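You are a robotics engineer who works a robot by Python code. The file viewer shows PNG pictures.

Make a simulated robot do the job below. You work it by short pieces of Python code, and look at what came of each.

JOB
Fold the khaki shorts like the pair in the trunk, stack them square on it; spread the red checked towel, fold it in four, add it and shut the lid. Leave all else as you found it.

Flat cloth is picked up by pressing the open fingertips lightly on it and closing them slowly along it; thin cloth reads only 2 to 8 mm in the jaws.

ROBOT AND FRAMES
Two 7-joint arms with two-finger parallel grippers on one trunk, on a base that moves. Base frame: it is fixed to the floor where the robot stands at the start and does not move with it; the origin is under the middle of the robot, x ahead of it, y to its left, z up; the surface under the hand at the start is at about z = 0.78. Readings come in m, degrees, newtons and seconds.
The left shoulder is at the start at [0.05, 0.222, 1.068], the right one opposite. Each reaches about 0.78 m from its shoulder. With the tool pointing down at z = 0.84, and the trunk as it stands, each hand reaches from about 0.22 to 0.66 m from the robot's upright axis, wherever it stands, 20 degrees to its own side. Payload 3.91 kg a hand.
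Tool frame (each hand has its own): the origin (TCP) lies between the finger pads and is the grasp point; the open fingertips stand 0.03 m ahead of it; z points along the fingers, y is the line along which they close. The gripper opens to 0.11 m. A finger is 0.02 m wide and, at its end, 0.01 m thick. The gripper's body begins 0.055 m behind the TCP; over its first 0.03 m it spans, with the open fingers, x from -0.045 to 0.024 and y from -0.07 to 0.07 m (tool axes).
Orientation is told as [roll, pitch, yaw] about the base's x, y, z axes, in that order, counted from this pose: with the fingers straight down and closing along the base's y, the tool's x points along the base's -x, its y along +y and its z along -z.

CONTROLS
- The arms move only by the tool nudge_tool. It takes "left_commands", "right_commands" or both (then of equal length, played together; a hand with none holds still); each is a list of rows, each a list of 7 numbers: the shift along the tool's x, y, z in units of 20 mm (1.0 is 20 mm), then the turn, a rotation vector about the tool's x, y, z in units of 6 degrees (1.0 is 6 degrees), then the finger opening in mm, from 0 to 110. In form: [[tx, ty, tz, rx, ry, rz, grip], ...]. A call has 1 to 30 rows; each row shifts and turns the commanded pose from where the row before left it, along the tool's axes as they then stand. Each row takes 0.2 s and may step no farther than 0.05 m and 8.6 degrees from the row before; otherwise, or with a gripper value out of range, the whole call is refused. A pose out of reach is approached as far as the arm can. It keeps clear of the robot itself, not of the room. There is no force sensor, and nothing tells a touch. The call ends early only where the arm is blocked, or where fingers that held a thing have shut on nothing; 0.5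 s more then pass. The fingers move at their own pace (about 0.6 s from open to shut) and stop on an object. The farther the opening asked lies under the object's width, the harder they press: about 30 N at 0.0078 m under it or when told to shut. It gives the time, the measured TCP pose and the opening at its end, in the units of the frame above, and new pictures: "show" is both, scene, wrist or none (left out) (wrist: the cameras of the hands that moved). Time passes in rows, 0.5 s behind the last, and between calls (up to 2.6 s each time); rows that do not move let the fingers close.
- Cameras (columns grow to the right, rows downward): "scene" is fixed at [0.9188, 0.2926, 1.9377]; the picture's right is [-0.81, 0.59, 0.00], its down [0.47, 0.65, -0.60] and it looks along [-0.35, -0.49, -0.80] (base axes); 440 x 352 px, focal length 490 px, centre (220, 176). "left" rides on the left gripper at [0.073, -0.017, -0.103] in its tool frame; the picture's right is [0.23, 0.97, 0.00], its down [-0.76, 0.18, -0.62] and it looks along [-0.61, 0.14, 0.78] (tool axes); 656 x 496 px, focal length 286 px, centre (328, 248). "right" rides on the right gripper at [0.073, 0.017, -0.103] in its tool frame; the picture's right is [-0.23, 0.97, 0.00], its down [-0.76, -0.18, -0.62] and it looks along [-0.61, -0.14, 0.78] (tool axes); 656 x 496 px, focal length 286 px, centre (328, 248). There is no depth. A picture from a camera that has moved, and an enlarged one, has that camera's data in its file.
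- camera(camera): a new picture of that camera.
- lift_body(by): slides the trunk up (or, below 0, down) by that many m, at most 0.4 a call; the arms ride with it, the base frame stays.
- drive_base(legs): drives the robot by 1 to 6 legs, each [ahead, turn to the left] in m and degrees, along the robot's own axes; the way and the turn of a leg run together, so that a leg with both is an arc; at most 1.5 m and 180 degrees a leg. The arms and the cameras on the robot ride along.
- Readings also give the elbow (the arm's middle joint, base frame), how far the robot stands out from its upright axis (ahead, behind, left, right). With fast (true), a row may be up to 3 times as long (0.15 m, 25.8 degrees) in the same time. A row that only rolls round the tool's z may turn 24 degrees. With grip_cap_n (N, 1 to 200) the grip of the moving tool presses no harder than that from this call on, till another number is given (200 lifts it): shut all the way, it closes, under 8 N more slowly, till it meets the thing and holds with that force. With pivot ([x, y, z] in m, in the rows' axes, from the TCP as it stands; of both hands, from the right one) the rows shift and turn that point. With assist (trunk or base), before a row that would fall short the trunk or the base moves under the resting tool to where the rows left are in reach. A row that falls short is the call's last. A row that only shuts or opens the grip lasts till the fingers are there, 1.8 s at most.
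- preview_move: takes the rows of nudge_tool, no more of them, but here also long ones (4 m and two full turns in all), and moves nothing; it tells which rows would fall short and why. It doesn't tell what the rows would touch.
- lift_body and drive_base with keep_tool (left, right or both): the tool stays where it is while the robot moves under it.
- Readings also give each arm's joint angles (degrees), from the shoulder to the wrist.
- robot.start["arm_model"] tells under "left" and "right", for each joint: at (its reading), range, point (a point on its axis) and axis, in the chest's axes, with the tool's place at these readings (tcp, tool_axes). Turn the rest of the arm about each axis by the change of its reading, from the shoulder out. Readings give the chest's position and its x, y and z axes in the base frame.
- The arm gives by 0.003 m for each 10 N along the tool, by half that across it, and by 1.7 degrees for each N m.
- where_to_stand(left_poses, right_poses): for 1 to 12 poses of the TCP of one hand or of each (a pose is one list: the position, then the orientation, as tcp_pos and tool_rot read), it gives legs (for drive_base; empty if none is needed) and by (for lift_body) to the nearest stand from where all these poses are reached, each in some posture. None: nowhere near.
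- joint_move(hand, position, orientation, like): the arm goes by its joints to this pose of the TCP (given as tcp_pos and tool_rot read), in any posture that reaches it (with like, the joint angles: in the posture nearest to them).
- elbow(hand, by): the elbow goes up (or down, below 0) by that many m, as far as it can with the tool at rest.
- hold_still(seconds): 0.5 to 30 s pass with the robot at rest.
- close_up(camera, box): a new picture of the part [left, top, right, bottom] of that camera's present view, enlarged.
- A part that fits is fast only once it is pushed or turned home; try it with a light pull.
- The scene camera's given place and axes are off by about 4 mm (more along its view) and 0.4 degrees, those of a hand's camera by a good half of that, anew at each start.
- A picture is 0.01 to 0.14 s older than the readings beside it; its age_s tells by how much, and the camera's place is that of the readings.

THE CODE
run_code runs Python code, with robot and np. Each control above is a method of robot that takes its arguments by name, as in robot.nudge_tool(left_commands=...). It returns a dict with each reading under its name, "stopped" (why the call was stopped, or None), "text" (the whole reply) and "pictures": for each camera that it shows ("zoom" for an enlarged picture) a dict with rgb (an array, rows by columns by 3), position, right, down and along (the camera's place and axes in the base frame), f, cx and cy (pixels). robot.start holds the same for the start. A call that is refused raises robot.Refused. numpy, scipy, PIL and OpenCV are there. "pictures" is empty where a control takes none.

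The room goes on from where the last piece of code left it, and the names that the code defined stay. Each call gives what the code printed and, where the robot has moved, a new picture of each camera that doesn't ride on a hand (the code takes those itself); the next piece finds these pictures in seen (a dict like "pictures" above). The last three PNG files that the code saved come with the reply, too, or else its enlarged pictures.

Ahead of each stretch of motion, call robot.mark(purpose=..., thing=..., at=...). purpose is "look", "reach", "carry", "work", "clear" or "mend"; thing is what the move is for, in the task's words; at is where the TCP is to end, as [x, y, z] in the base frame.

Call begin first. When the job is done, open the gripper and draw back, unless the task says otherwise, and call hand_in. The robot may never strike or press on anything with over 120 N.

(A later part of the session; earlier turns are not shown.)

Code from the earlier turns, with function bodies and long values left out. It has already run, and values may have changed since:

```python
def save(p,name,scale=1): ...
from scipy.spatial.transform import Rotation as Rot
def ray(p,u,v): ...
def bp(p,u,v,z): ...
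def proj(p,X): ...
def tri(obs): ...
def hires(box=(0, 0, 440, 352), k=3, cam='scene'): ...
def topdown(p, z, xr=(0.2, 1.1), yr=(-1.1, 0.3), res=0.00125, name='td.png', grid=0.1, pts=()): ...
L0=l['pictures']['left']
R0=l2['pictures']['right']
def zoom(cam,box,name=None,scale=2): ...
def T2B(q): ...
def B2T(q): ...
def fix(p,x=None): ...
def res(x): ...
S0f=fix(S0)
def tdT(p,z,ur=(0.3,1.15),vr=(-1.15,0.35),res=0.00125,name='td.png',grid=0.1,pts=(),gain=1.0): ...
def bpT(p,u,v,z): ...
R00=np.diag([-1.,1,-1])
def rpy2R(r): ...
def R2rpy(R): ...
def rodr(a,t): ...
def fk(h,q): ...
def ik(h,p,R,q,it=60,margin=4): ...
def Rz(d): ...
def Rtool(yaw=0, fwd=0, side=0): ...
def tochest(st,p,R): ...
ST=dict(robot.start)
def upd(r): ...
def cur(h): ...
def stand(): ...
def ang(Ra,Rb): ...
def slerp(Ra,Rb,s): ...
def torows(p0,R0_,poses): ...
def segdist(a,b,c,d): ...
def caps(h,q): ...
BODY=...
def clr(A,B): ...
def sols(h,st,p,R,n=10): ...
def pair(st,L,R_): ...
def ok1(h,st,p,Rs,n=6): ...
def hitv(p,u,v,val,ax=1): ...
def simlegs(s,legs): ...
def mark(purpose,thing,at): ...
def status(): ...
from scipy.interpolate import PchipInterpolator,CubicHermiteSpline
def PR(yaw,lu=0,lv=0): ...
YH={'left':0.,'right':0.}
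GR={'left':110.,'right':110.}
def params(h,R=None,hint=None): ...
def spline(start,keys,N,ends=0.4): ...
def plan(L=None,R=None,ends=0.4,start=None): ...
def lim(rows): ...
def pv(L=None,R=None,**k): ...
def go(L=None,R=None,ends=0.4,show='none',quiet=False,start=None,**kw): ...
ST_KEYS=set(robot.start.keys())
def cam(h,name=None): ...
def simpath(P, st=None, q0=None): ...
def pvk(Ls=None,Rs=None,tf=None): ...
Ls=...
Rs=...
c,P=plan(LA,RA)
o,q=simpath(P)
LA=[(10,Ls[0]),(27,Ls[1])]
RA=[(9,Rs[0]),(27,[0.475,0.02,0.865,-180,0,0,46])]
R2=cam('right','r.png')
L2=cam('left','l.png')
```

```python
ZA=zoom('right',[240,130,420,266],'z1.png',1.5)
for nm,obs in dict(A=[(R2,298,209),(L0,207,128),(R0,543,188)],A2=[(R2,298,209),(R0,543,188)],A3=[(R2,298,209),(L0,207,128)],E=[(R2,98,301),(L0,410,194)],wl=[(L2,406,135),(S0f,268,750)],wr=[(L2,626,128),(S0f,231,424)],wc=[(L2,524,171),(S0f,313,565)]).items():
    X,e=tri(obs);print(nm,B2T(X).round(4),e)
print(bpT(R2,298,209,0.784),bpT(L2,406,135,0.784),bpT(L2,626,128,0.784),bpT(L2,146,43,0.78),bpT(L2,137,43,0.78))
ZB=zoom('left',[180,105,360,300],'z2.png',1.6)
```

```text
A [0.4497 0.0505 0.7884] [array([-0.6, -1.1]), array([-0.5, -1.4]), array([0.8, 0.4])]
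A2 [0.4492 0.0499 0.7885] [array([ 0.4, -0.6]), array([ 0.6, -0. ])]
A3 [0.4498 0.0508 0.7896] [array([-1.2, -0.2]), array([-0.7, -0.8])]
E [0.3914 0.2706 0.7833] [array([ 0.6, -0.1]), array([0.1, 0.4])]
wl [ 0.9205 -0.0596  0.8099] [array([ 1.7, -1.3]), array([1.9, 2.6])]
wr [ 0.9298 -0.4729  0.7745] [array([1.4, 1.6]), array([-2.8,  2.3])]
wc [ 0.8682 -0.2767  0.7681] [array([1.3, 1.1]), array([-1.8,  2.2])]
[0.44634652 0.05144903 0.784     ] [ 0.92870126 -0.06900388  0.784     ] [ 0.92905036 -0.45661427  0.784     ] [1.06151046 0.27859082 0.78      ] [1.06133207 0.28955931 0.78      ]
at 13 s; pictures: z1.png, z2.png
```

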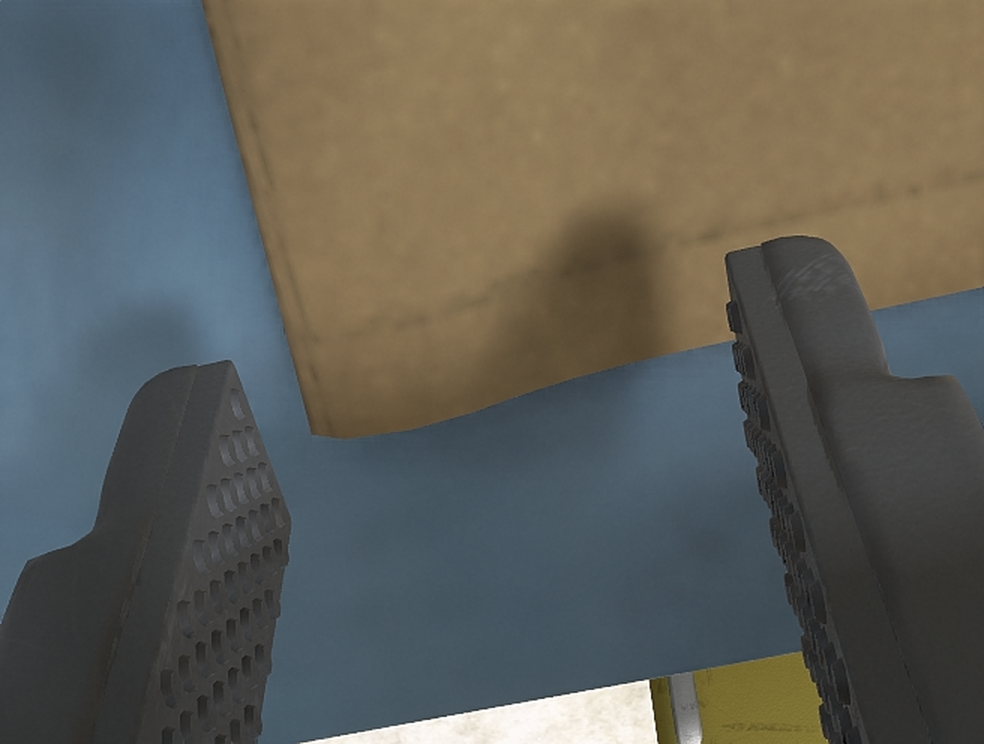

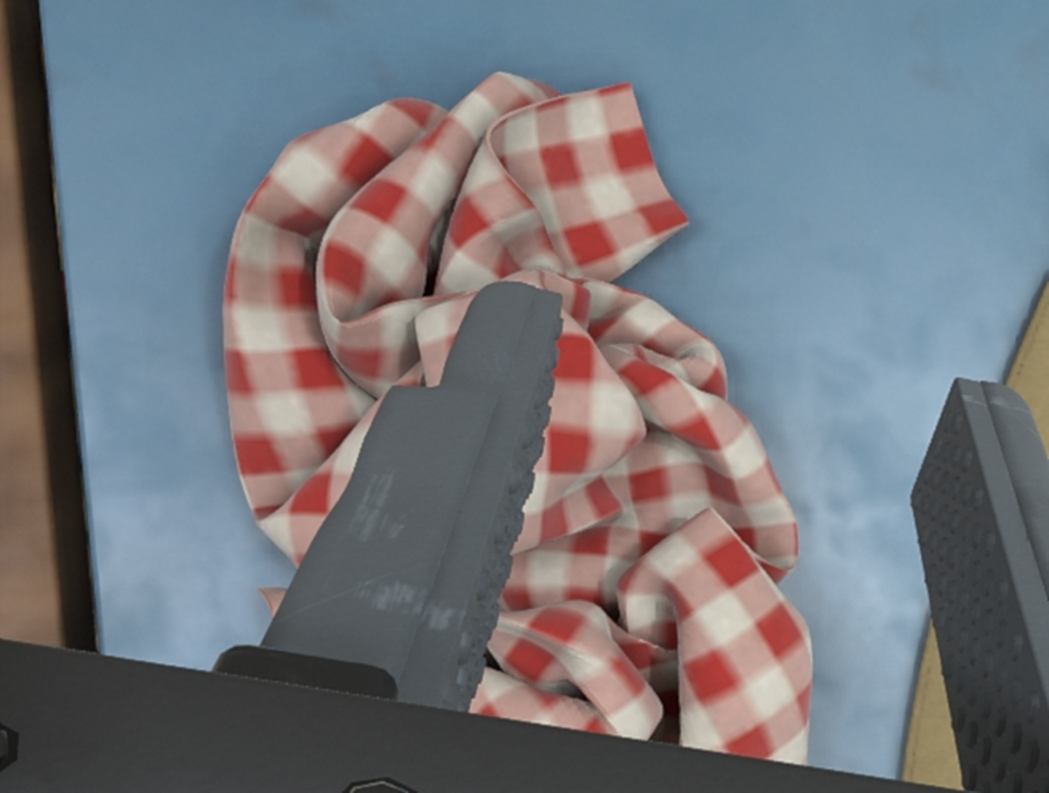

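```python
ST_KEYS|={"left joints allow a turn about the tool's z of","right joints allow a turn about the tool's z of"}
r=go(R=[(3,[0.475,0.02,0.823,-180,0,0,46]),(6,[0.475,0.02,0.810,-180,0,0,46])]);print(cur('right')[0])
R3=cam('right');ZA=zoom('right',[220,110,460,291],'z1.png',1.5)
```

```text
right err mm [ 0.3 -0.6  2.4] deg 0.3 w 0.046 q [93.6, -18.4, -104.8, 88.7, -86.1, 74.4, 103.2]
[0.47530455 0.01936253 0.8124    ]
at 14 s; pictures: scene, z1.png
```

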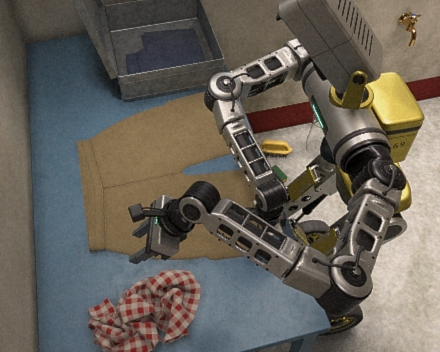

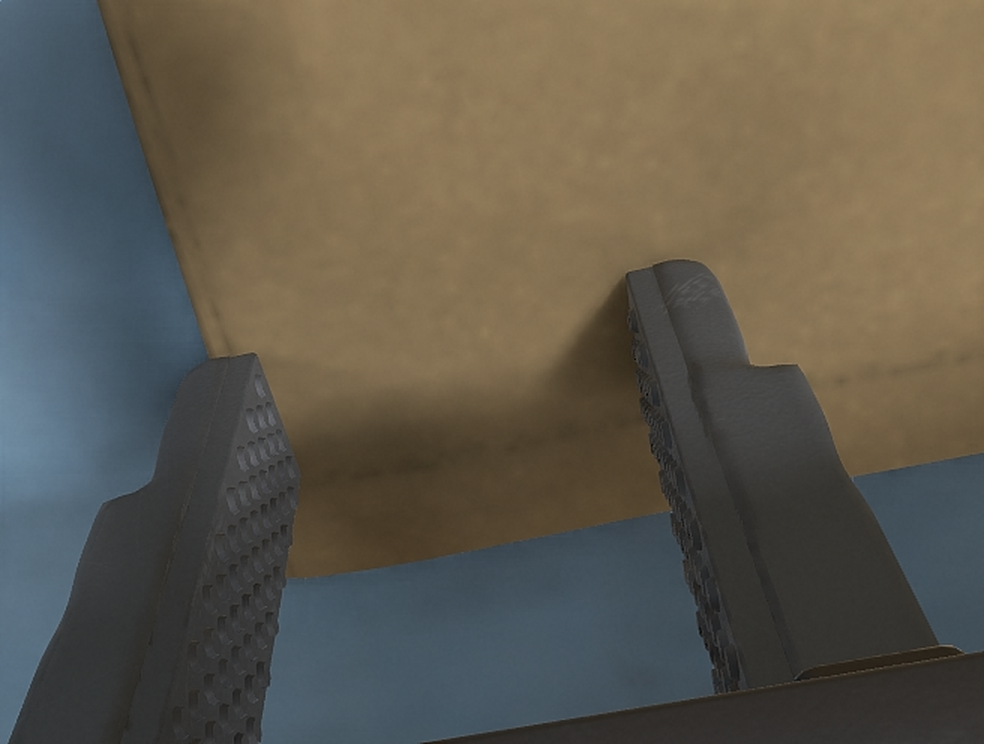

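```python
def close(hs,w0,dz=0.0015,step=7,**kw):
    ws=[w for w in np.arange(w0-step,12,-step)]+[0,0]
    c={}
    for h in hs:
        p,R=cur(h);t=R.T@np.array([0,0,-dz])/0.02
        c[h+'_commands']=[[*(map(float,t) if i==0 else (0,0,0)),0,0,0,float(w)] for i,w in enumerate(ws)];GR[h]=0.
    r=upd(robot.nudge_tool(**c,show='none',**kw))
    for h in hs: print(h,cur(h)[0].round(4),ST[h+'_gripper_width'])
    if r['stopped']:print(r['stopped'])
    return r
r=close(['right'],46)
R3=cam('right');ZA=zoom('right',[220,110,460,291],'z1.png',1.5)
```

```text
right [0.4757 0.0197 0.8124] 0.005
at 16 s; pictures: scene, z1.png
```

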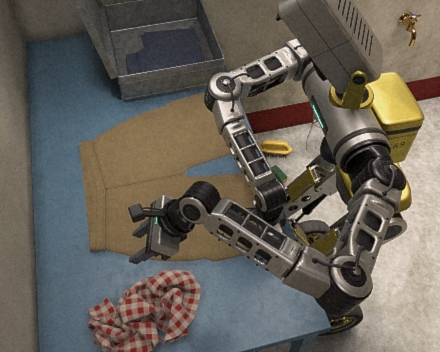

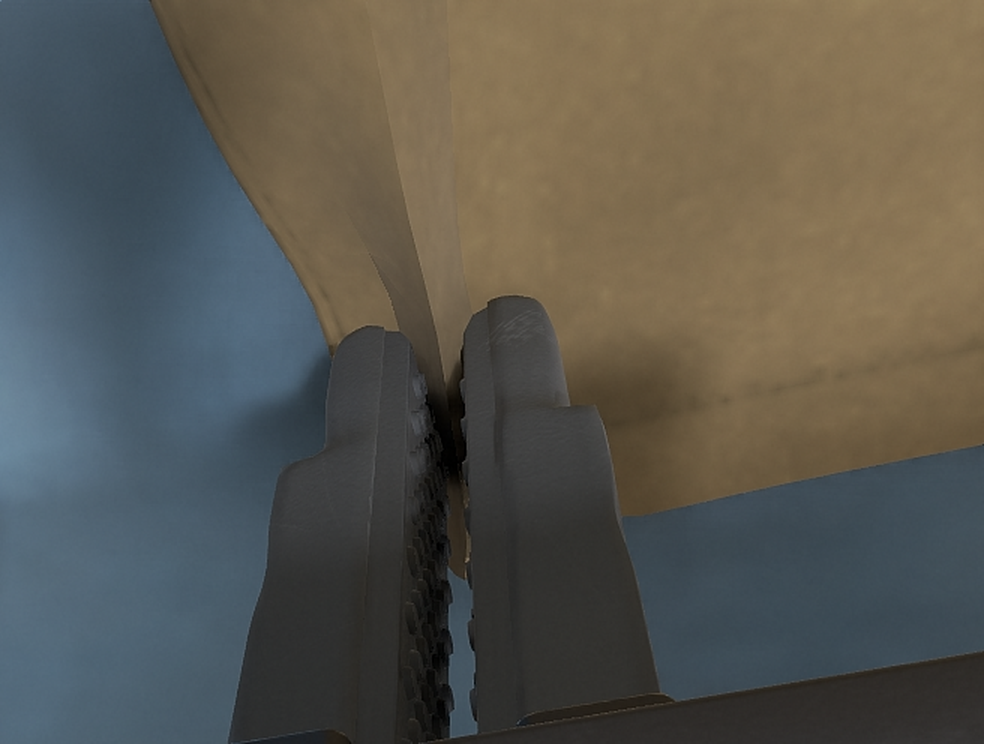

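```python
mark('reach','khaki shorts',[0.885,-0.09,0.81])
r=go(L=[(4,[0.80,0.08,1.02,165,38,-10,48]),(13,[0.875,-0.088,0.86,165,40,-11,42])],R=[(2,[0.476,0.008,0.83,-180,0,0,0]),(9,[0.478,-0.11,0.91,-180,0,0,0])])
R3=cam('right','r.png');L3=cam('left','l.png')
```

```text
left err mm [ 0.2  0.8 -1.1] deg 0.6 w 0.0436 q [86.3, 17.2, -97.0, 63.2, -118.9, 49.3, 47.3]
right err mm [-1.2 -0.1 -3.2] deg 0.3 w 0.0048 q [104.7, 8.5, -95.8, 116.8, -78.7, 80.5, 103.6]
at 19 s; pictures: scene, r.png, l.png
```

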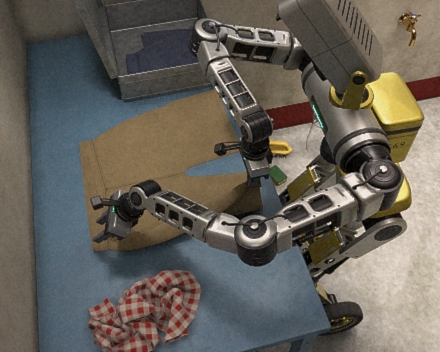

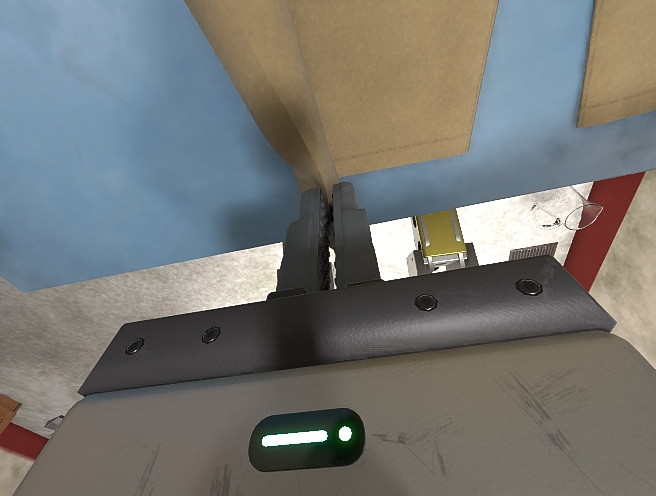

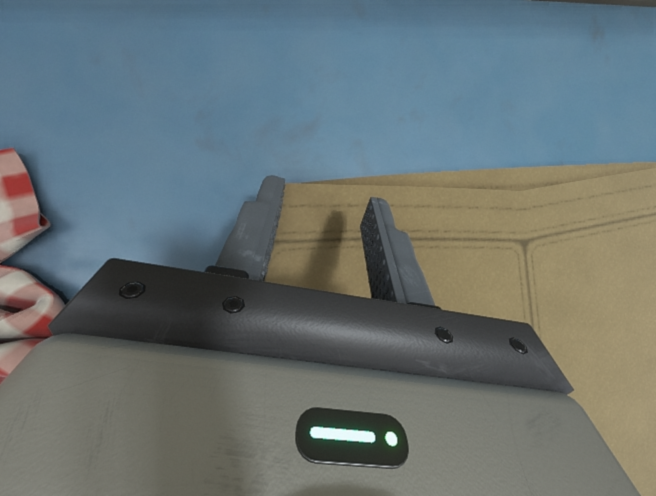

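```python
def scene(box=(0,0,300,352),k=3): return fix(hires(box,k))
S1=scene()
_=tdT(S1,0.785,ur=(0.35,1.05),vr=(-0.7,0.25),res=0.001,name='td.png',grid=0.05)
_=tdT(L3,0.785,ur=(0.75,1.05),vr=(-0.5,0.1),res=0.0006,name='td2.png',grid=0.05)
print('R3 inner hem L',bpT(R3,470,150,0.785),'R',bpT(R3,579,128,0.785))
print('wc',bpT(L3,526,243,0.785))
print(B2T(tri([(L3,526,243),(L2,524,171)])[0]))
```

```text
R3 inner hem L [ 0.44618849 -0.21737216  0.785     ] R [ 0.44497362 -0.29620599  0.785     ]
wc [ 0.86302014 -0.2541209   0.785     ]
[ 0.86326165 -0.24502471  0.79704076]
at 19 s; pictures: td.png, td2.png
```

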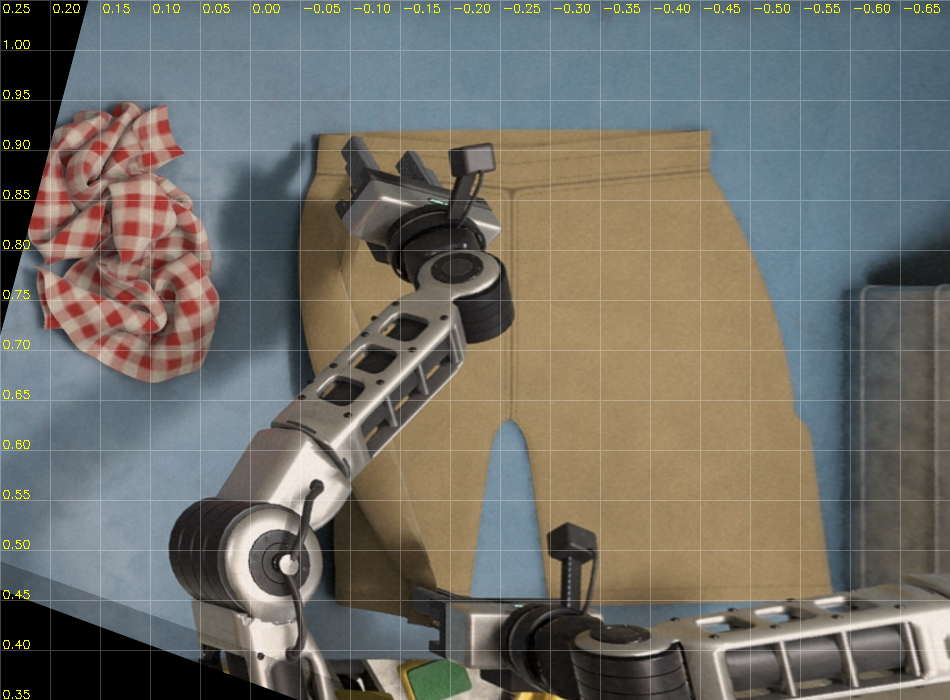

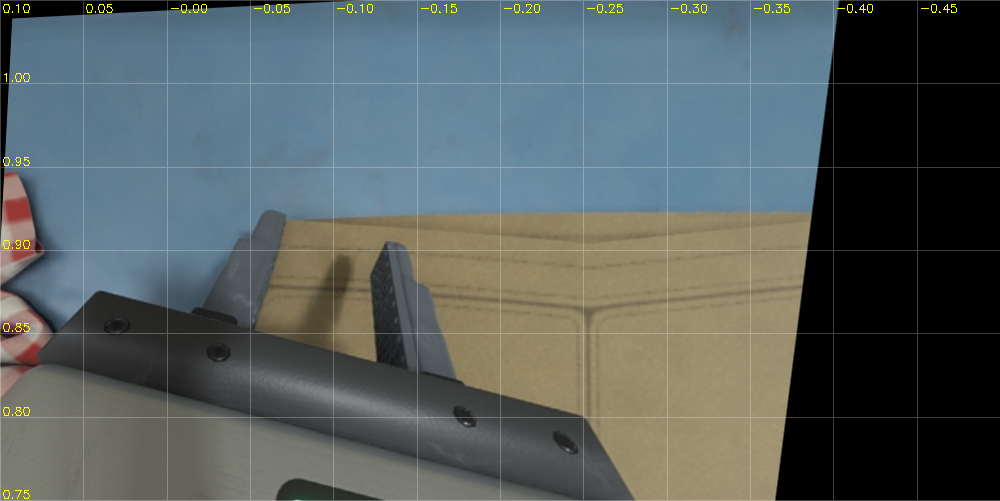

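```python
CMD={h:params(h) for h in('left','right')}
def sync():
    for h in CMD: CMD[h]=params(h)
def plan(L=None,R=None,ends=0.4,start=None):
    K={h:k for h,k in(('left',L),('right',R)) if k};N=int(max(k[-1][0] for k in K.values()));out={};P={}
    for h,k in K.items():
        s=CMD[h].copy();s[6]=GR[h]
        Y=spline(s,k,N,ends);P[h]=Y
        out[h+'_commands']=torows(s[:3],PR(*s[3:6]),[(y[:3],PR(*y[3:6]),np.clip(y[6],0,110)) for y in Y])
    return out,P
def go(L=None,R=None,ends=0.4,show='none',touch=False,**kw):
    c,P=plan(L,R,ends)
    r=upd(robot.nudge_tool(**c,show=show,**kw))
    extra=[s for s in r['text'].split('\n') if s.split(':')[0] not in ST_KEYS]
    for h,Y in P.items():
        YH[h]=Y[-1,3];GR[h]=float(np.clip(Y[-1,6],0,110))
        p,Rc=cur(h)
        print(h,'err mm',((p-Y[-1,:3])*1000).round(1),'deg',round(ang(Rc,PR(*Y[-1,3:6])),1),'w',ST[h+'_gripper_width'],'q',ST[h+'_joint angles'])
        CMD[h]=Y[-1].copy() if (touch and not r['stopped']) else params(h)
    if r['stopped'] : print('STOPPED',r['stopped'])
    if extra: print(extra)
    return r
def close(hs,w0,dz=0.0,step=7,**kw):
    ws=[w for w in np.arange(w0-step,12,-step)]+[0,0]
    c={}
    for h in hs:
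        p,R=cur(h);t=R.T@np.array([0,0,-dz])/0.02;CMD[h][2]-=dz
        c[h+'_commands']=[[*(map(float,t) if i==0 else (0,0,0)),0,0,0,float(w)] for i,w in enumerate(ws)];GR[h]=0.
    r=upd(robot.nudge_tool(**c,show='none',**kw))
    for h in hs: print(h,cur(h)[0].round(4),ST[h+'_gripper_width'])
    if r['stopped']:print(r['stopped'])
    return r
r=go(L=[(3,[0.880,-0.083,0.822,165,40,-11,42]),(6,[0.881,-0.083,0.807,165,40,-11,42])],touch=True)
L3=cam('left');ZA=zoom('left',[210,110,450,291],'z1.png',1.5)
```

```text
left err mm [ 0.5 -1.3  4.4] deg 0.7 w 0.0398 q [80.9, 15.7, -97.7, 57.9, -121.5, 42.7, 46.5]
at 21 s; pictures: scene, z1.png
```

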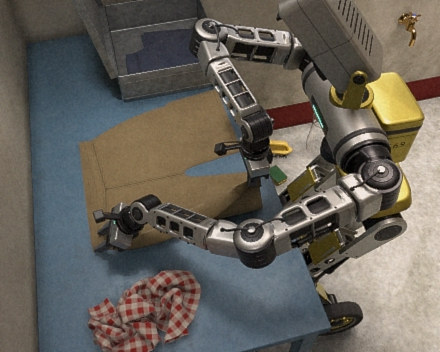

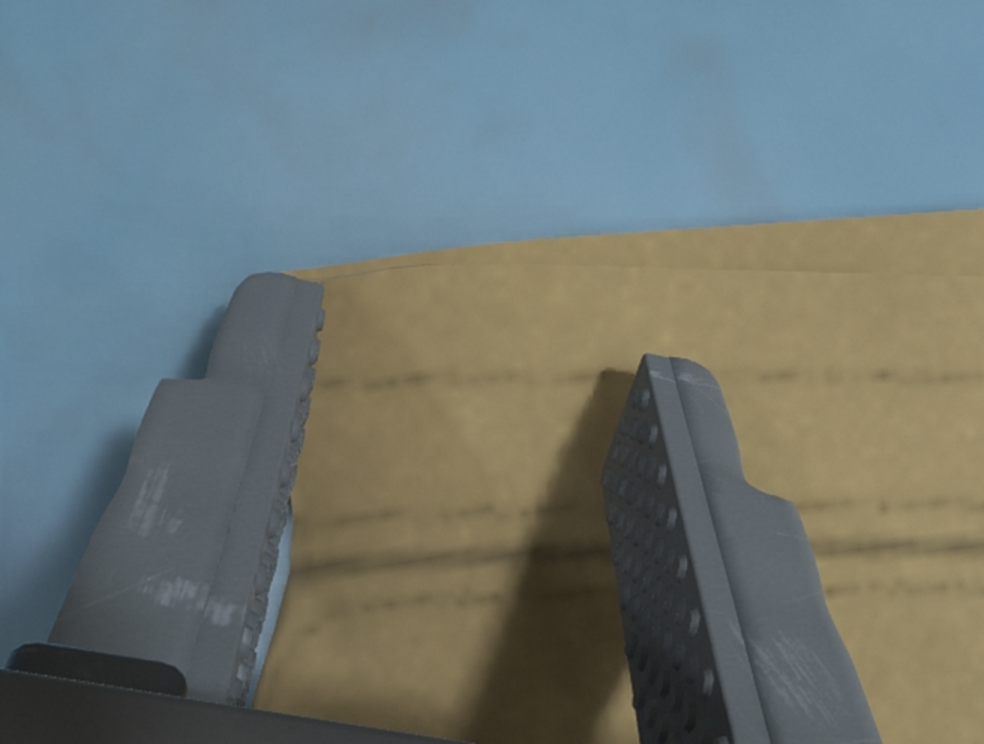

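```python
r=close(['left'],40)
L3=cam('left');ZA=zoom('left',[210,110,450,291],'z1.png',1.5)
```

```text
left [ 0.8816 -0.085   0.8117] 0.005
at 24 s; pictures: scene, z1.png
```

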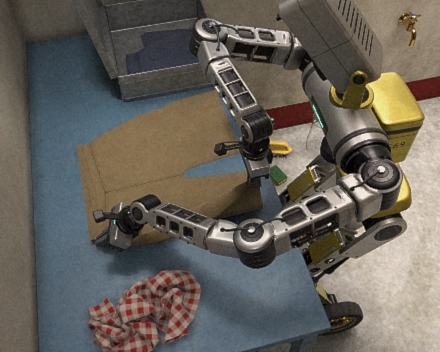

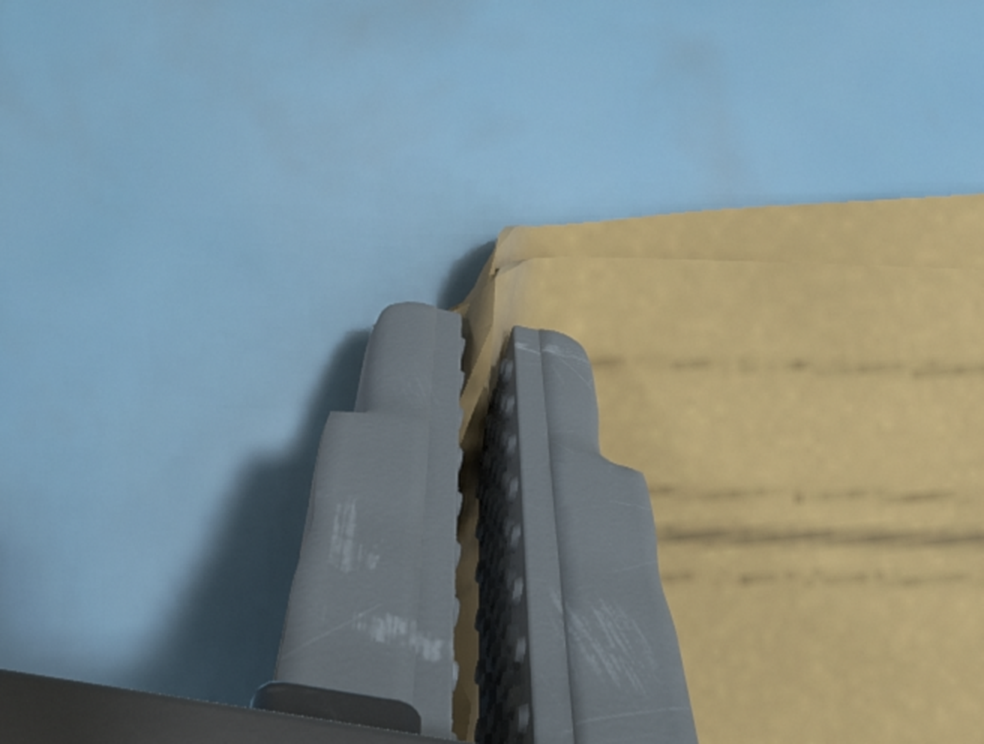

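```python
LA=[(3,[0.881,-0.10,0.835,165,40,-11,0]),(10,[0.881,-0.198,0.935,165,42,-12,0])]
RA=[(3,[0.477,-0.135,0.935,-180,0,0,0]),(10,[0.477,-0.265,1.01,-180,0,0,0])]
pv(LA,RA)
c,P=plan(LA,RA);o,q=simpath(P);print(o[::3],q)
s=stand()
for hd in(-15,-25,-35,-45,-48):
    o,q=simpath({h:P[h][-1:] for h in P},st=[s[0],s[1],hd,s[3]],q0=q);print(hd,o,{h:q[h].round() for h in q})
Pe={'left':np.linspace(P['left'][-1],[0.881,-0.425,0.825,170,42,-6,0],8),'right':np.linspace(P['right'][-1],[0.477,-0.55,0.855,-180,0,0,0],8)}
o,q=simpath(Pe,st=[s[0],s[1],-48,s[3]],q0=q);print(o,q)
```

```text
{'left_commands': (np.float64(0.0246), np.float64(0.44)), 'right_commands': (np.float64(0.0263), np.float64(0.14))}
every row is in reach
[[ 1.     0.     0.105  0.22   0.097]
 [ 4.     0.     0.127  0.215  0.095]
 [ 7.     0.     0.151  0.201  0.096]
 [10.     0.     0.157  0.186  0.1  ]] {'left': array([  91.69862867,   -1.92450154,  -92.74501474,   45.22603543,
       -115.26277141,   54.44474196,   44.55035322]), 'right': array([114.03115702,  42.3993296 , -84.34946866, 129.11681573,
       -62.31634756,  95.27129787,  85.90687199])}
-15 [[1.    0.    0.163 0.229 0.111]] {'left': array([  94.,   20.,  -96.,   68., -120.,   59.,   58.]), 'right': array([112.,  29., -84., 120., -65.,  94.,  78.])}
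-25 [[1.    0.    0.163 0.255 0.111]] {'left': array([  95.,   38.,  -97.,   82., -123.,   63.,   64.]), 'right': array([111.,  18., -84., 111., -67.,  94.,  70.])}
-35 [[1.    0.    0.163 0.271 0.103]] {'left': array([  97.,   55.,  -99.,   93., -126.,   66.,   68.]), 'right': array([111.,   7., -84., 103., -68.,  94.,  63.])}
-45 [[1.    0.    0.139 0.278 0.089]] {'left': array([  99.,   72.,  -99.,  103., -128.,   68.,   69.]), 'right': array([110.,  -3., -83.,  95., -69.,  94.,  55.])}
-48 [[1.    0.    0.127 0.278 0.085]] {'left': array([  99.,   77.,  -99.,  105., -128.,   69.,   69.]), 'right': array([111.,  -6., -82.,  93., -69.,  94.,  53.])}
[[1.    0.    0.127 0.278 0.085]
 [2.    0.    0.164 0.278 0.109]
 [3.    0.    0.166 0.277 0.138]
 [4.    0.    0.168 0.275 0.17 ]
 [5.    0.    0.171 0.269 0.2  ]
 [6.    0.    0.174 0.261 0.214]
 [7.    0.    0.177 0.252 0.224]
 [8.    0.    0.181 0.239 0.23 ]] {'left': array([  84.27551482,   26.68951509, -101.61298613,   54.40187281,
       -129.68409805,   64.28057583,   81.52502666]), 'right': array([ 92.02498182,  20.95874714, -97.3244905 ,  80.03944252,
       -86.97432212,  83.82980729,  10.80046786])}
at 24 s; pictures: scene
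```

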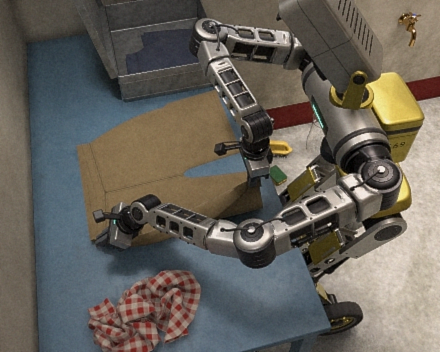

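```python
mark('work','khaki shorts',[0.881,-0.425,0.825])
r=go(LA,RA)
R3=cam('right','r.png');L3=cam('left','l.png')
S1=scene();save(S1,'s1.png')
```

```text
left err mm [-0.6  0.   1.6] deg 0.5 w 0.005 q [92.2, -1.8, -93.5, 45.6, -114.4, 54.2, 45.2]
right err mm [ 0.5 -0.3 -0.3] deg 0.1 w 0.0048 q [113.2, 42.5, -83.6, 129.1, -62.5, 95.8, 86.0]
at 27 s; pictures: scene, r.png, l.png, s1.png
```

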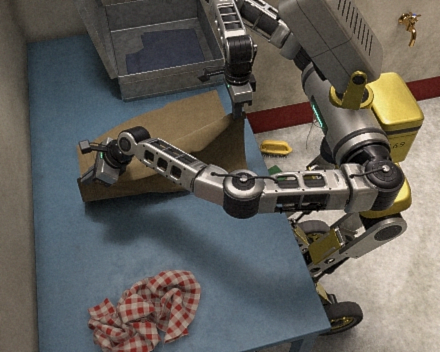

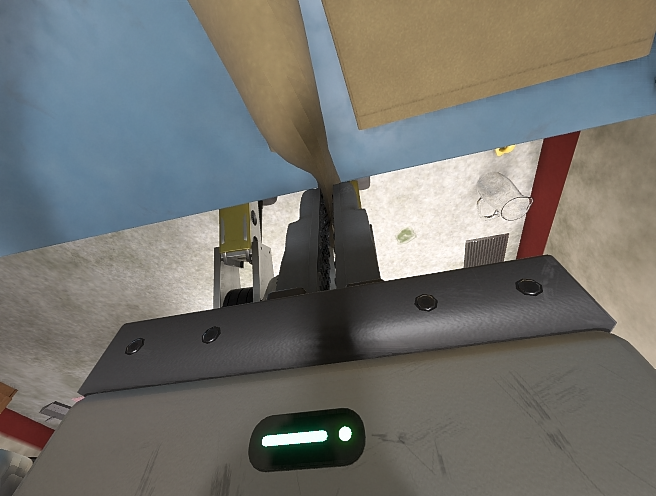

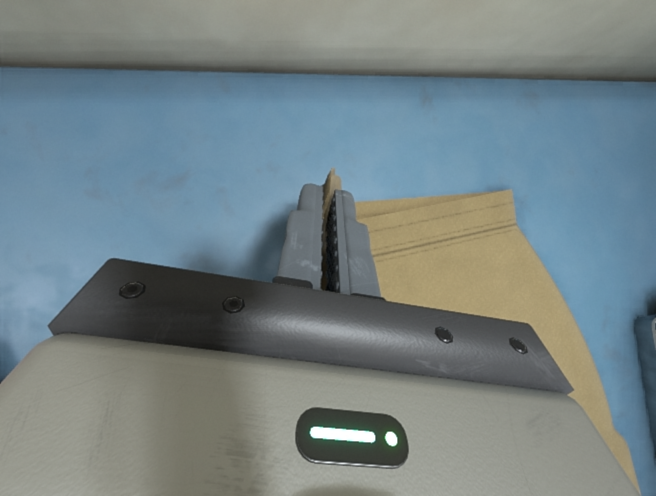

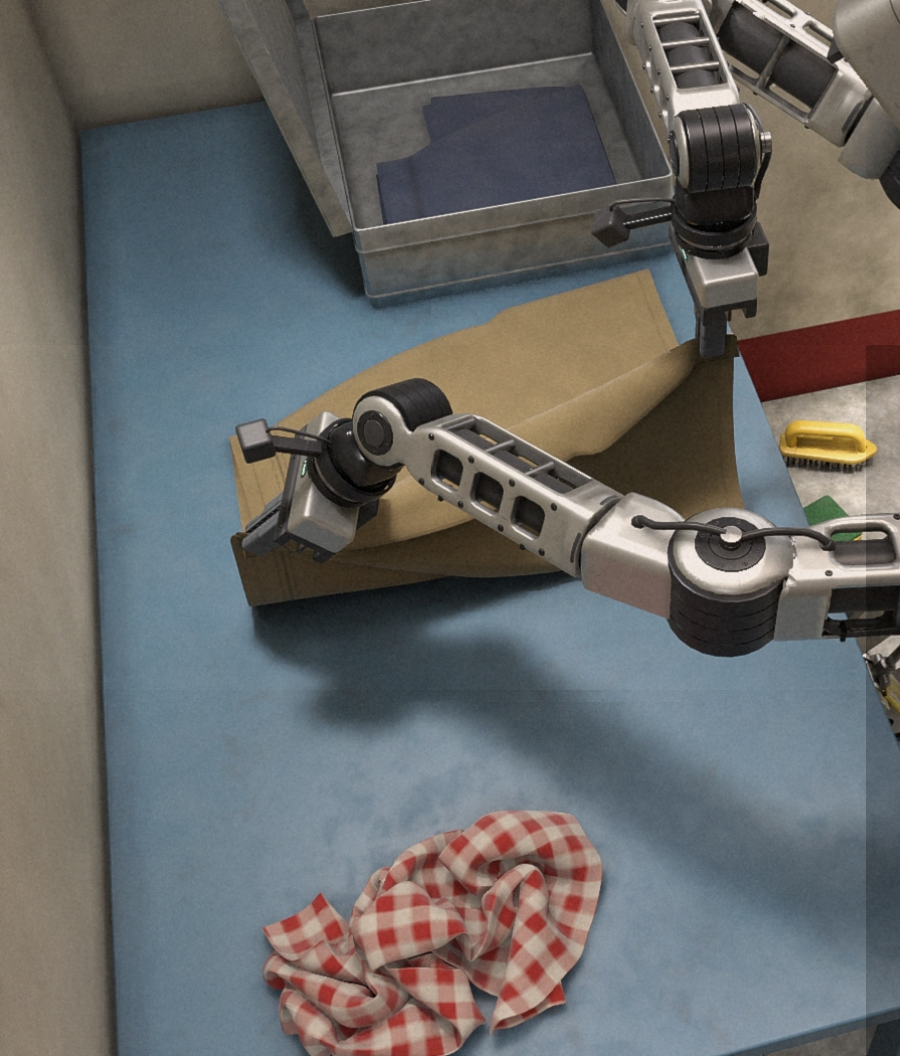

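```python
r=upd(robot.drive_base(legs=[[0.0,-44.0]],keep_tool='both'));print(r['stopped']);status();sync()
print([s for s in r['text'].split('\n') if s.split(':')[0] not in ST_KEYS])
R3=cam('right');L3=cam('left')
S1=scene();save(S1,'s1.png')
_=tdT(S1,0.785,ur=(0.35,1.05),vr=(-0.7,0.1),res=0.001,name='td.png',grid=0.05)
print('wr',bpT(L3,511,190,0.785),'hem in',bpT(R3,359,129,0.785))
save(R3,'r.png')
```

```text
None
left T [ 0.8818 -0.193   0.9364] z-axis [ 0.66 -0.19 -0.72] y-axis [-0.26 -0.97  0.02] w 0.005 q [96.4, 75.7, -96.6, 104.7, -128.3, 68.9, 68.9]
right T [ 0.4783 -0.2633  1.0094] z-axis [-0.01 -0.   -1.  ] y-axis [ 0.01 -1.    0.  ] w 0.0048 q [110.1, -5.3, -82.6, 93.3, -69.4, 94.1, 53.6]
stand [  0.199  -0.128 -46.3     1.069] clock 34.0 trunk [-0.311, 0.172]
[]
wr [ 0.93350497 -0.43360402  0.785     ] hem in [ 0.45072729 -0.2913853   0.785     ]
at 34 s; pictures: scene, s1.png, td.png, r.png
```

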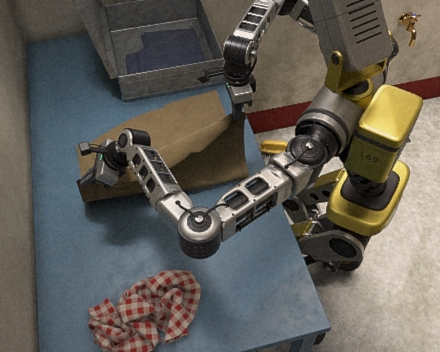

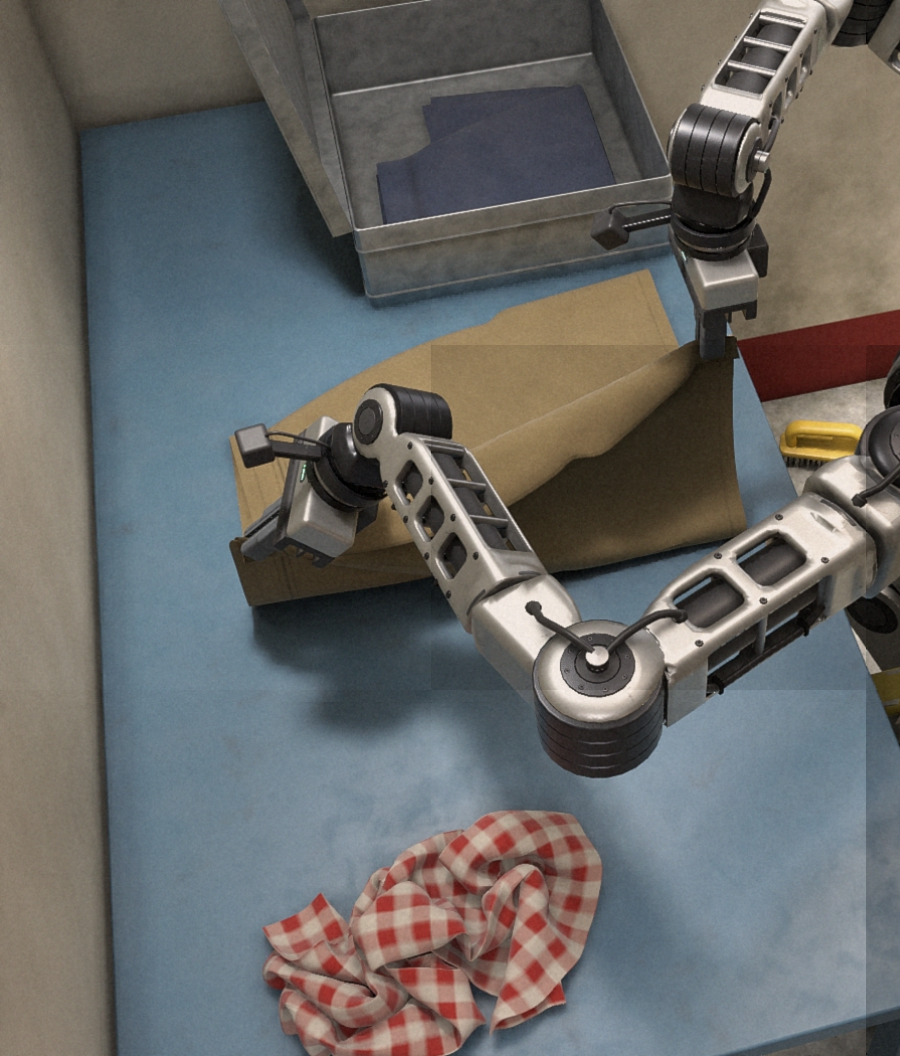

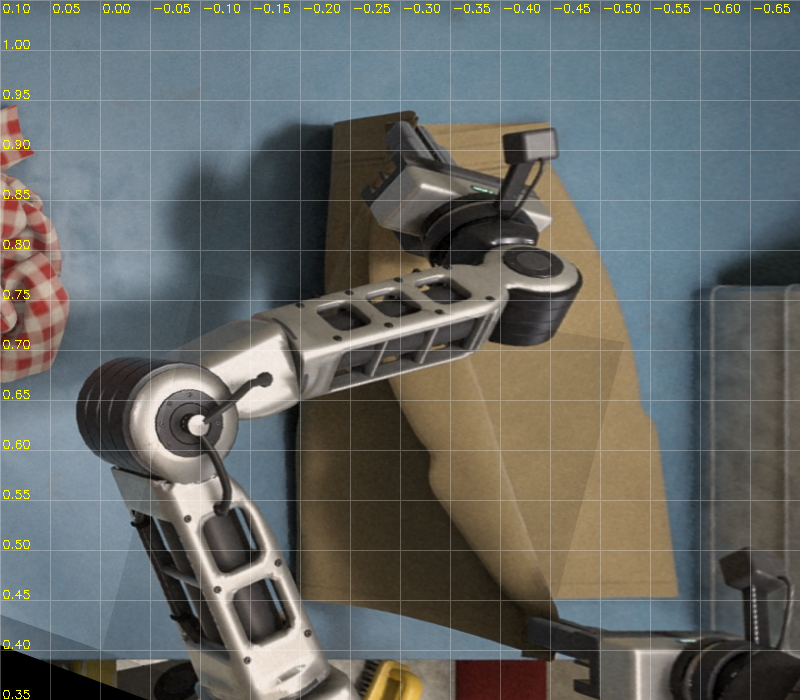

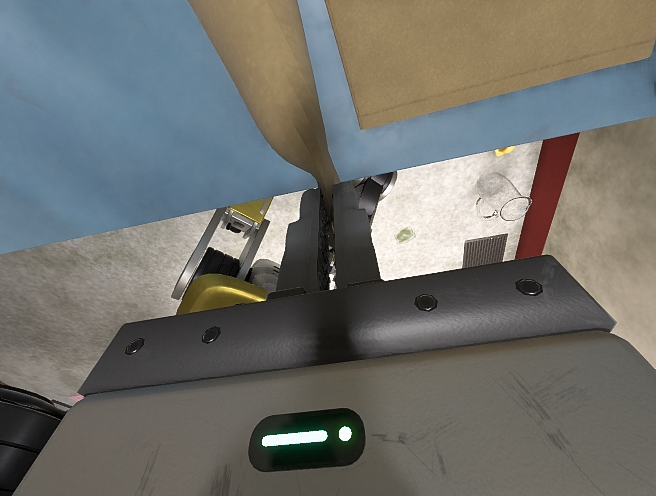

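```python
LA=[(4,[0.884,-0.27,0.945,167,42,-10,0]),(9,[0.887,-0.355,0.90,171,42,-6,0]),(15,[0.888,-0.397,0.832,175,43,-4,0])]
RA=[(4,[0.478,-0.37,1.0,-180,0,0,0]),(9,[0.478,-0.475,0.925,-180,0,0,0]),(15,[0.478,-0.518,0.838,-180,0,0,0])]
c,P=plan(LA,RA);t=robot.preview_move(**c)['text'];print(t)
if t.startswith('every'):
    r=go(LA,RA)
    R3=cam('right','r.png');L3=cam('left','l.png')
    S1=scene();save(S1,'s1.png')
```

```text
every row is in reach
left err mm [-0.7  0.3  0.8] deg 0.4 w 0.005 q [83.1, 29.5, -97.9, 58.8, -133.5, 67.5, 84.9]
right err mm [-0.4 -0.1  0.1] deg 0.1 w 0.0048 q [89.2, 21.9, -96.6, 86.1, -90.1, 83.2, 17.6]
at 38 s; pictures: scene, r.png, l.png, s1.png
```

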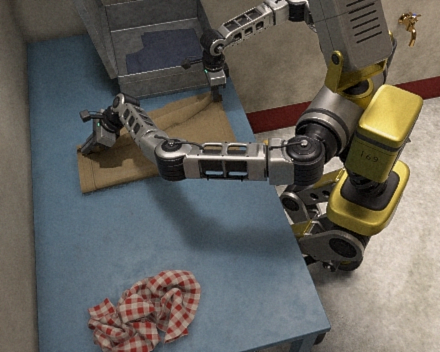

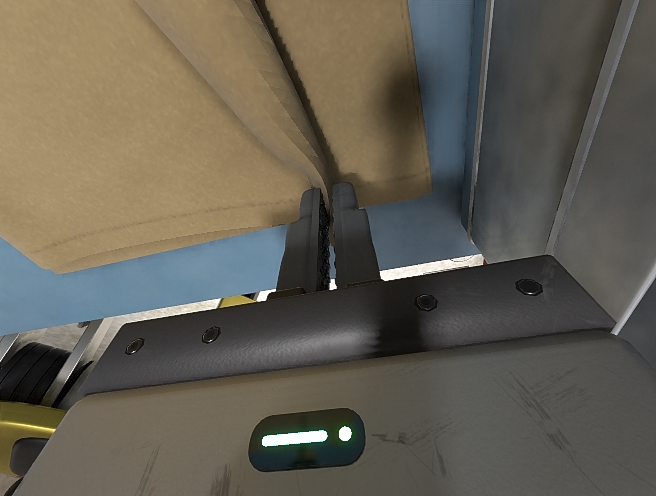

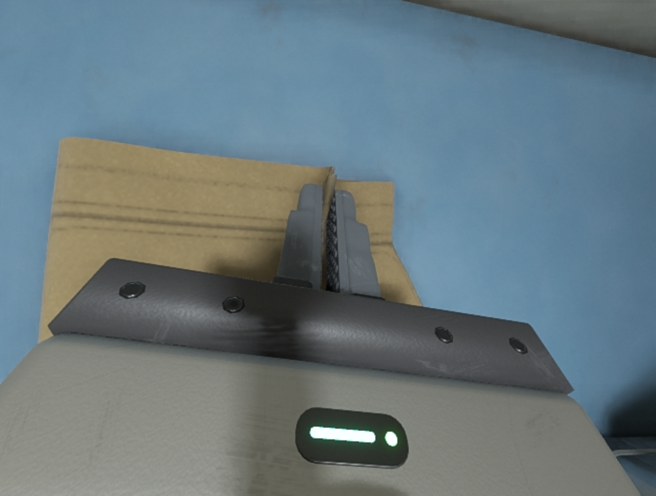

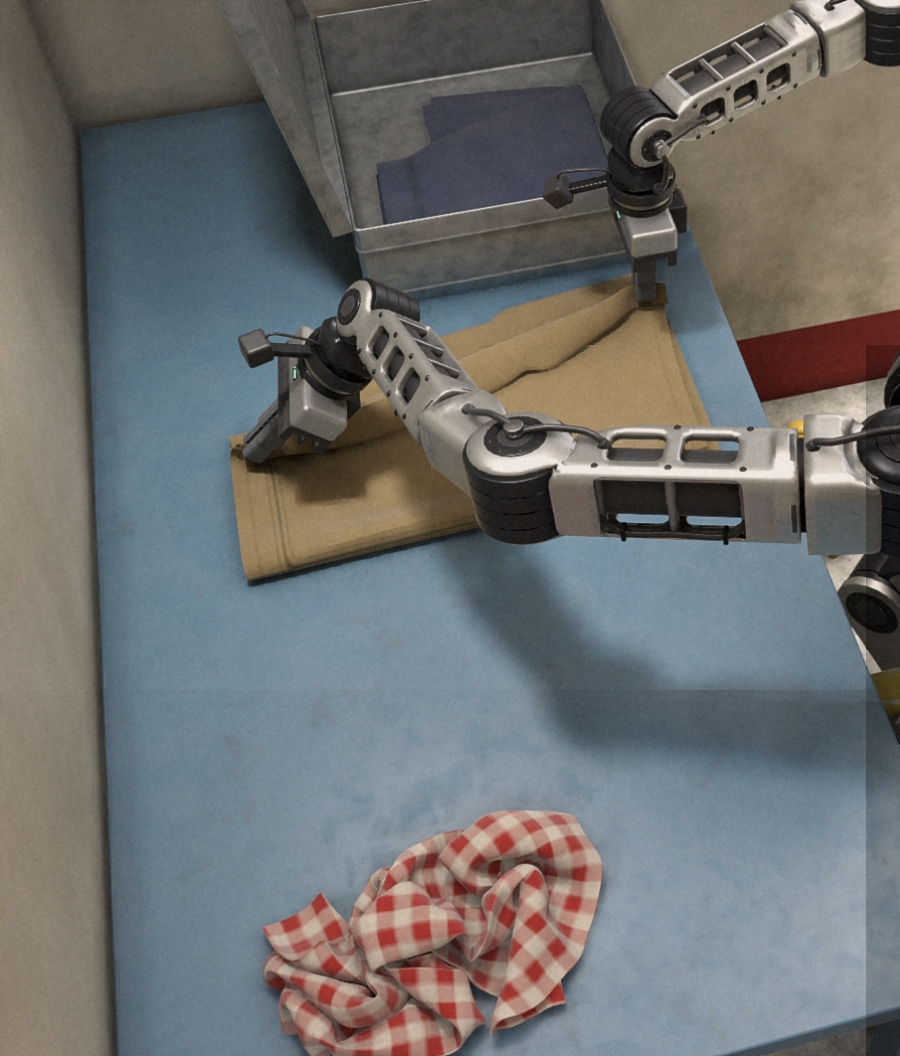

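```python
print('top inner hem',bpT(R3,57,273,0.79),'low outer hem',bpT(R3,430,191,0.785),'crease waist',bpT(L3,60,139,0.79),'low waist',bpT(L3,393,183,0.785))
_=tdT(R3,0.788,ur=(0.38,0.68),vr=(-0.62,-0.2),res=0.0005,name='td2.png',grid=0.05)
_=tdT(S1,0.788,ur=(0.35,1.05),vr=(-0.7,0.1),res=0.001,name='td.png',grid=0.05)
```

```text
top inner hem [ 0.4543211  -0.30813701  0.79      ] low outer hem [ 0.45758989 -0.57555558  0.785     ] crease waist [ 0.93038829 -0.25689303  0.79      ] low waist [ 0.9309707 -0.443167   0.785    ]
at 38 s; pictures: td2.png, td.png
```

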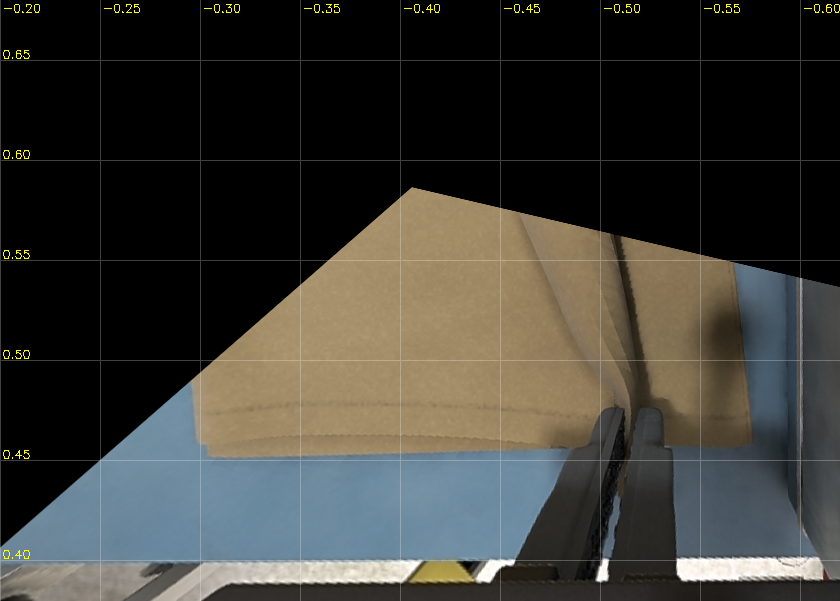

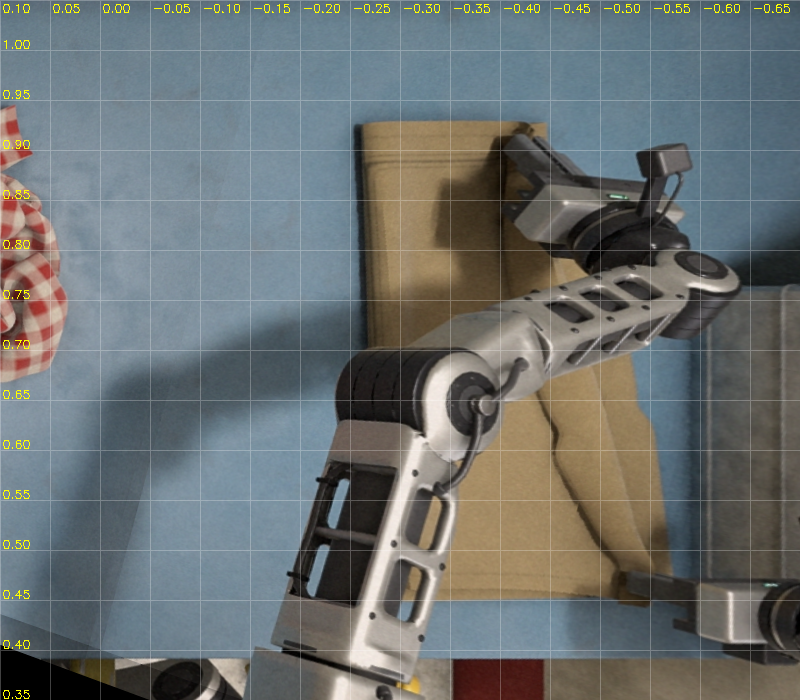

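```python
mark('clear','khaki shorts',[0.84,-0.38,0.93])
r=go(L=[(3,[0.888,-0.399,0.832,175,43,-4,50]),(5,[0.882,-0.399,0.855,175,43,-4,60]),(9,[0.83,-0.38,0.93,170,38,-4,60])],
     R=[(3,[0.478,-0.520,0.838,-180,0,0,50]),(5,[0.478,-0.520,0.865,-180,0,0,60]),(9,[0.49,-0.51,0.95,-175,0,0,60])])
R3=cam('right','r.png');L3=cam('left','l.png')
S1=scene();save(S1,'s1.png')
```

```text
left err mm [-0.7 -0.2 -0.8] deg 0.5 w 0.0602 q [94.6, 36.7, -95.5, 78.9, -124.3, 83.9, 81.7]
right err mm [-0.1  0.1  0.5] deg 0.3 w 0.0602 q [99.3, 19.2, -89.6, 82.9, -81.7, 94.3, 12.7]
at 40 s; pictures: scene, r.png, l.png, s1.png
```

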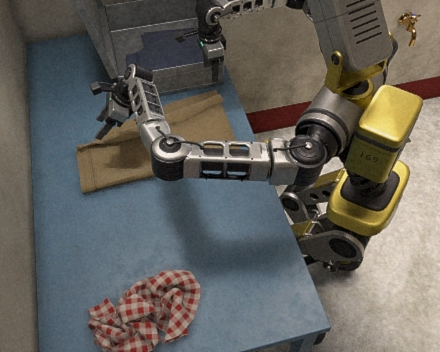

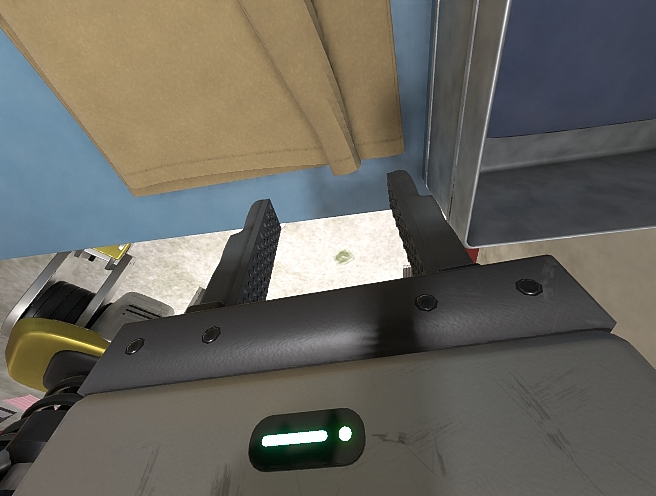

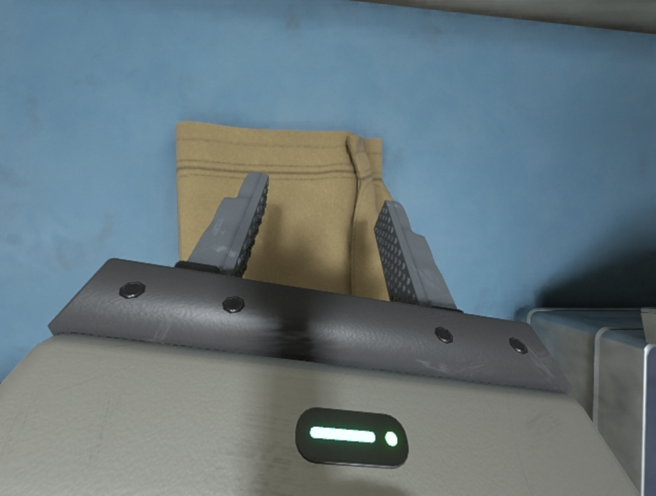

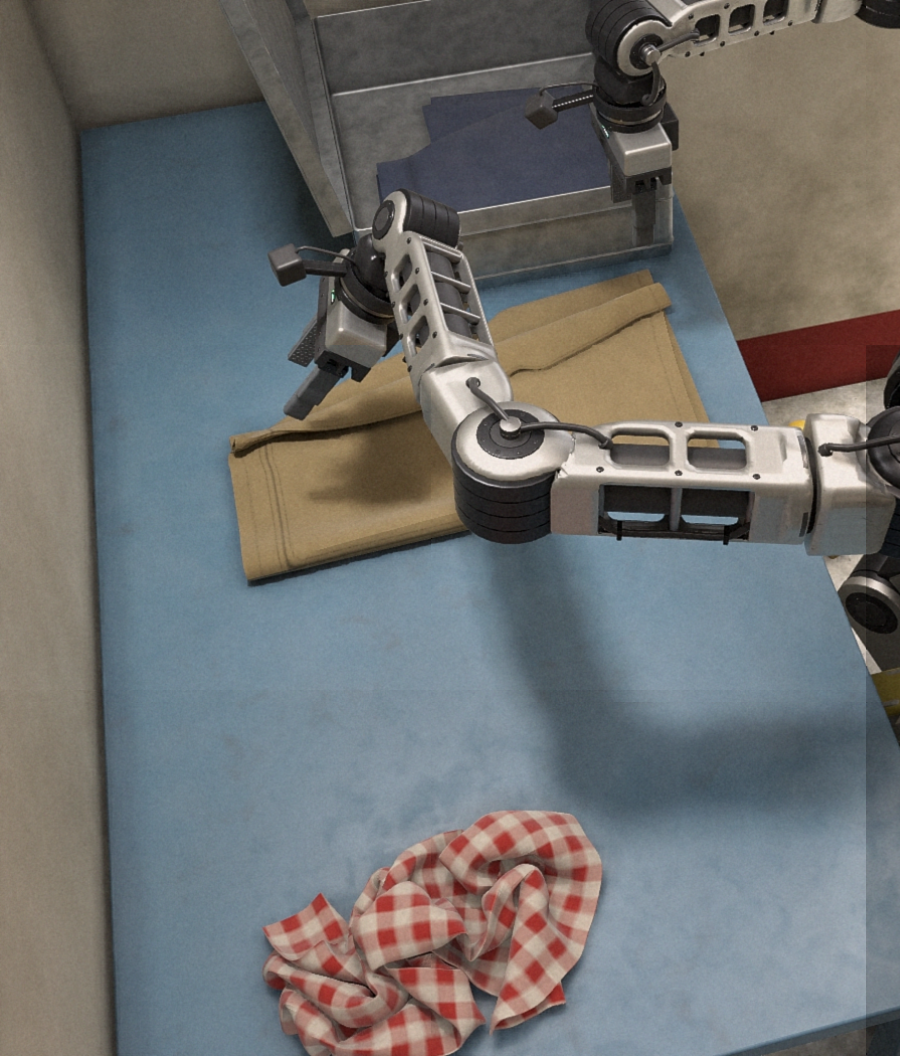

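```python
ZA=zoom('right',[200,0,440,181],'z1.png',1.5)
ZB=zoom('scene',[72,80,232,208],'z2.png',2.5)
_=tdT(S1,0.792,ur=(0.4,1.0),vr=(-0.65,-0.2),res=0.0007,name='td.png',grid=0.05)
```

```text
at 40 s; pictures: z1.png, z2.png, td.png
```

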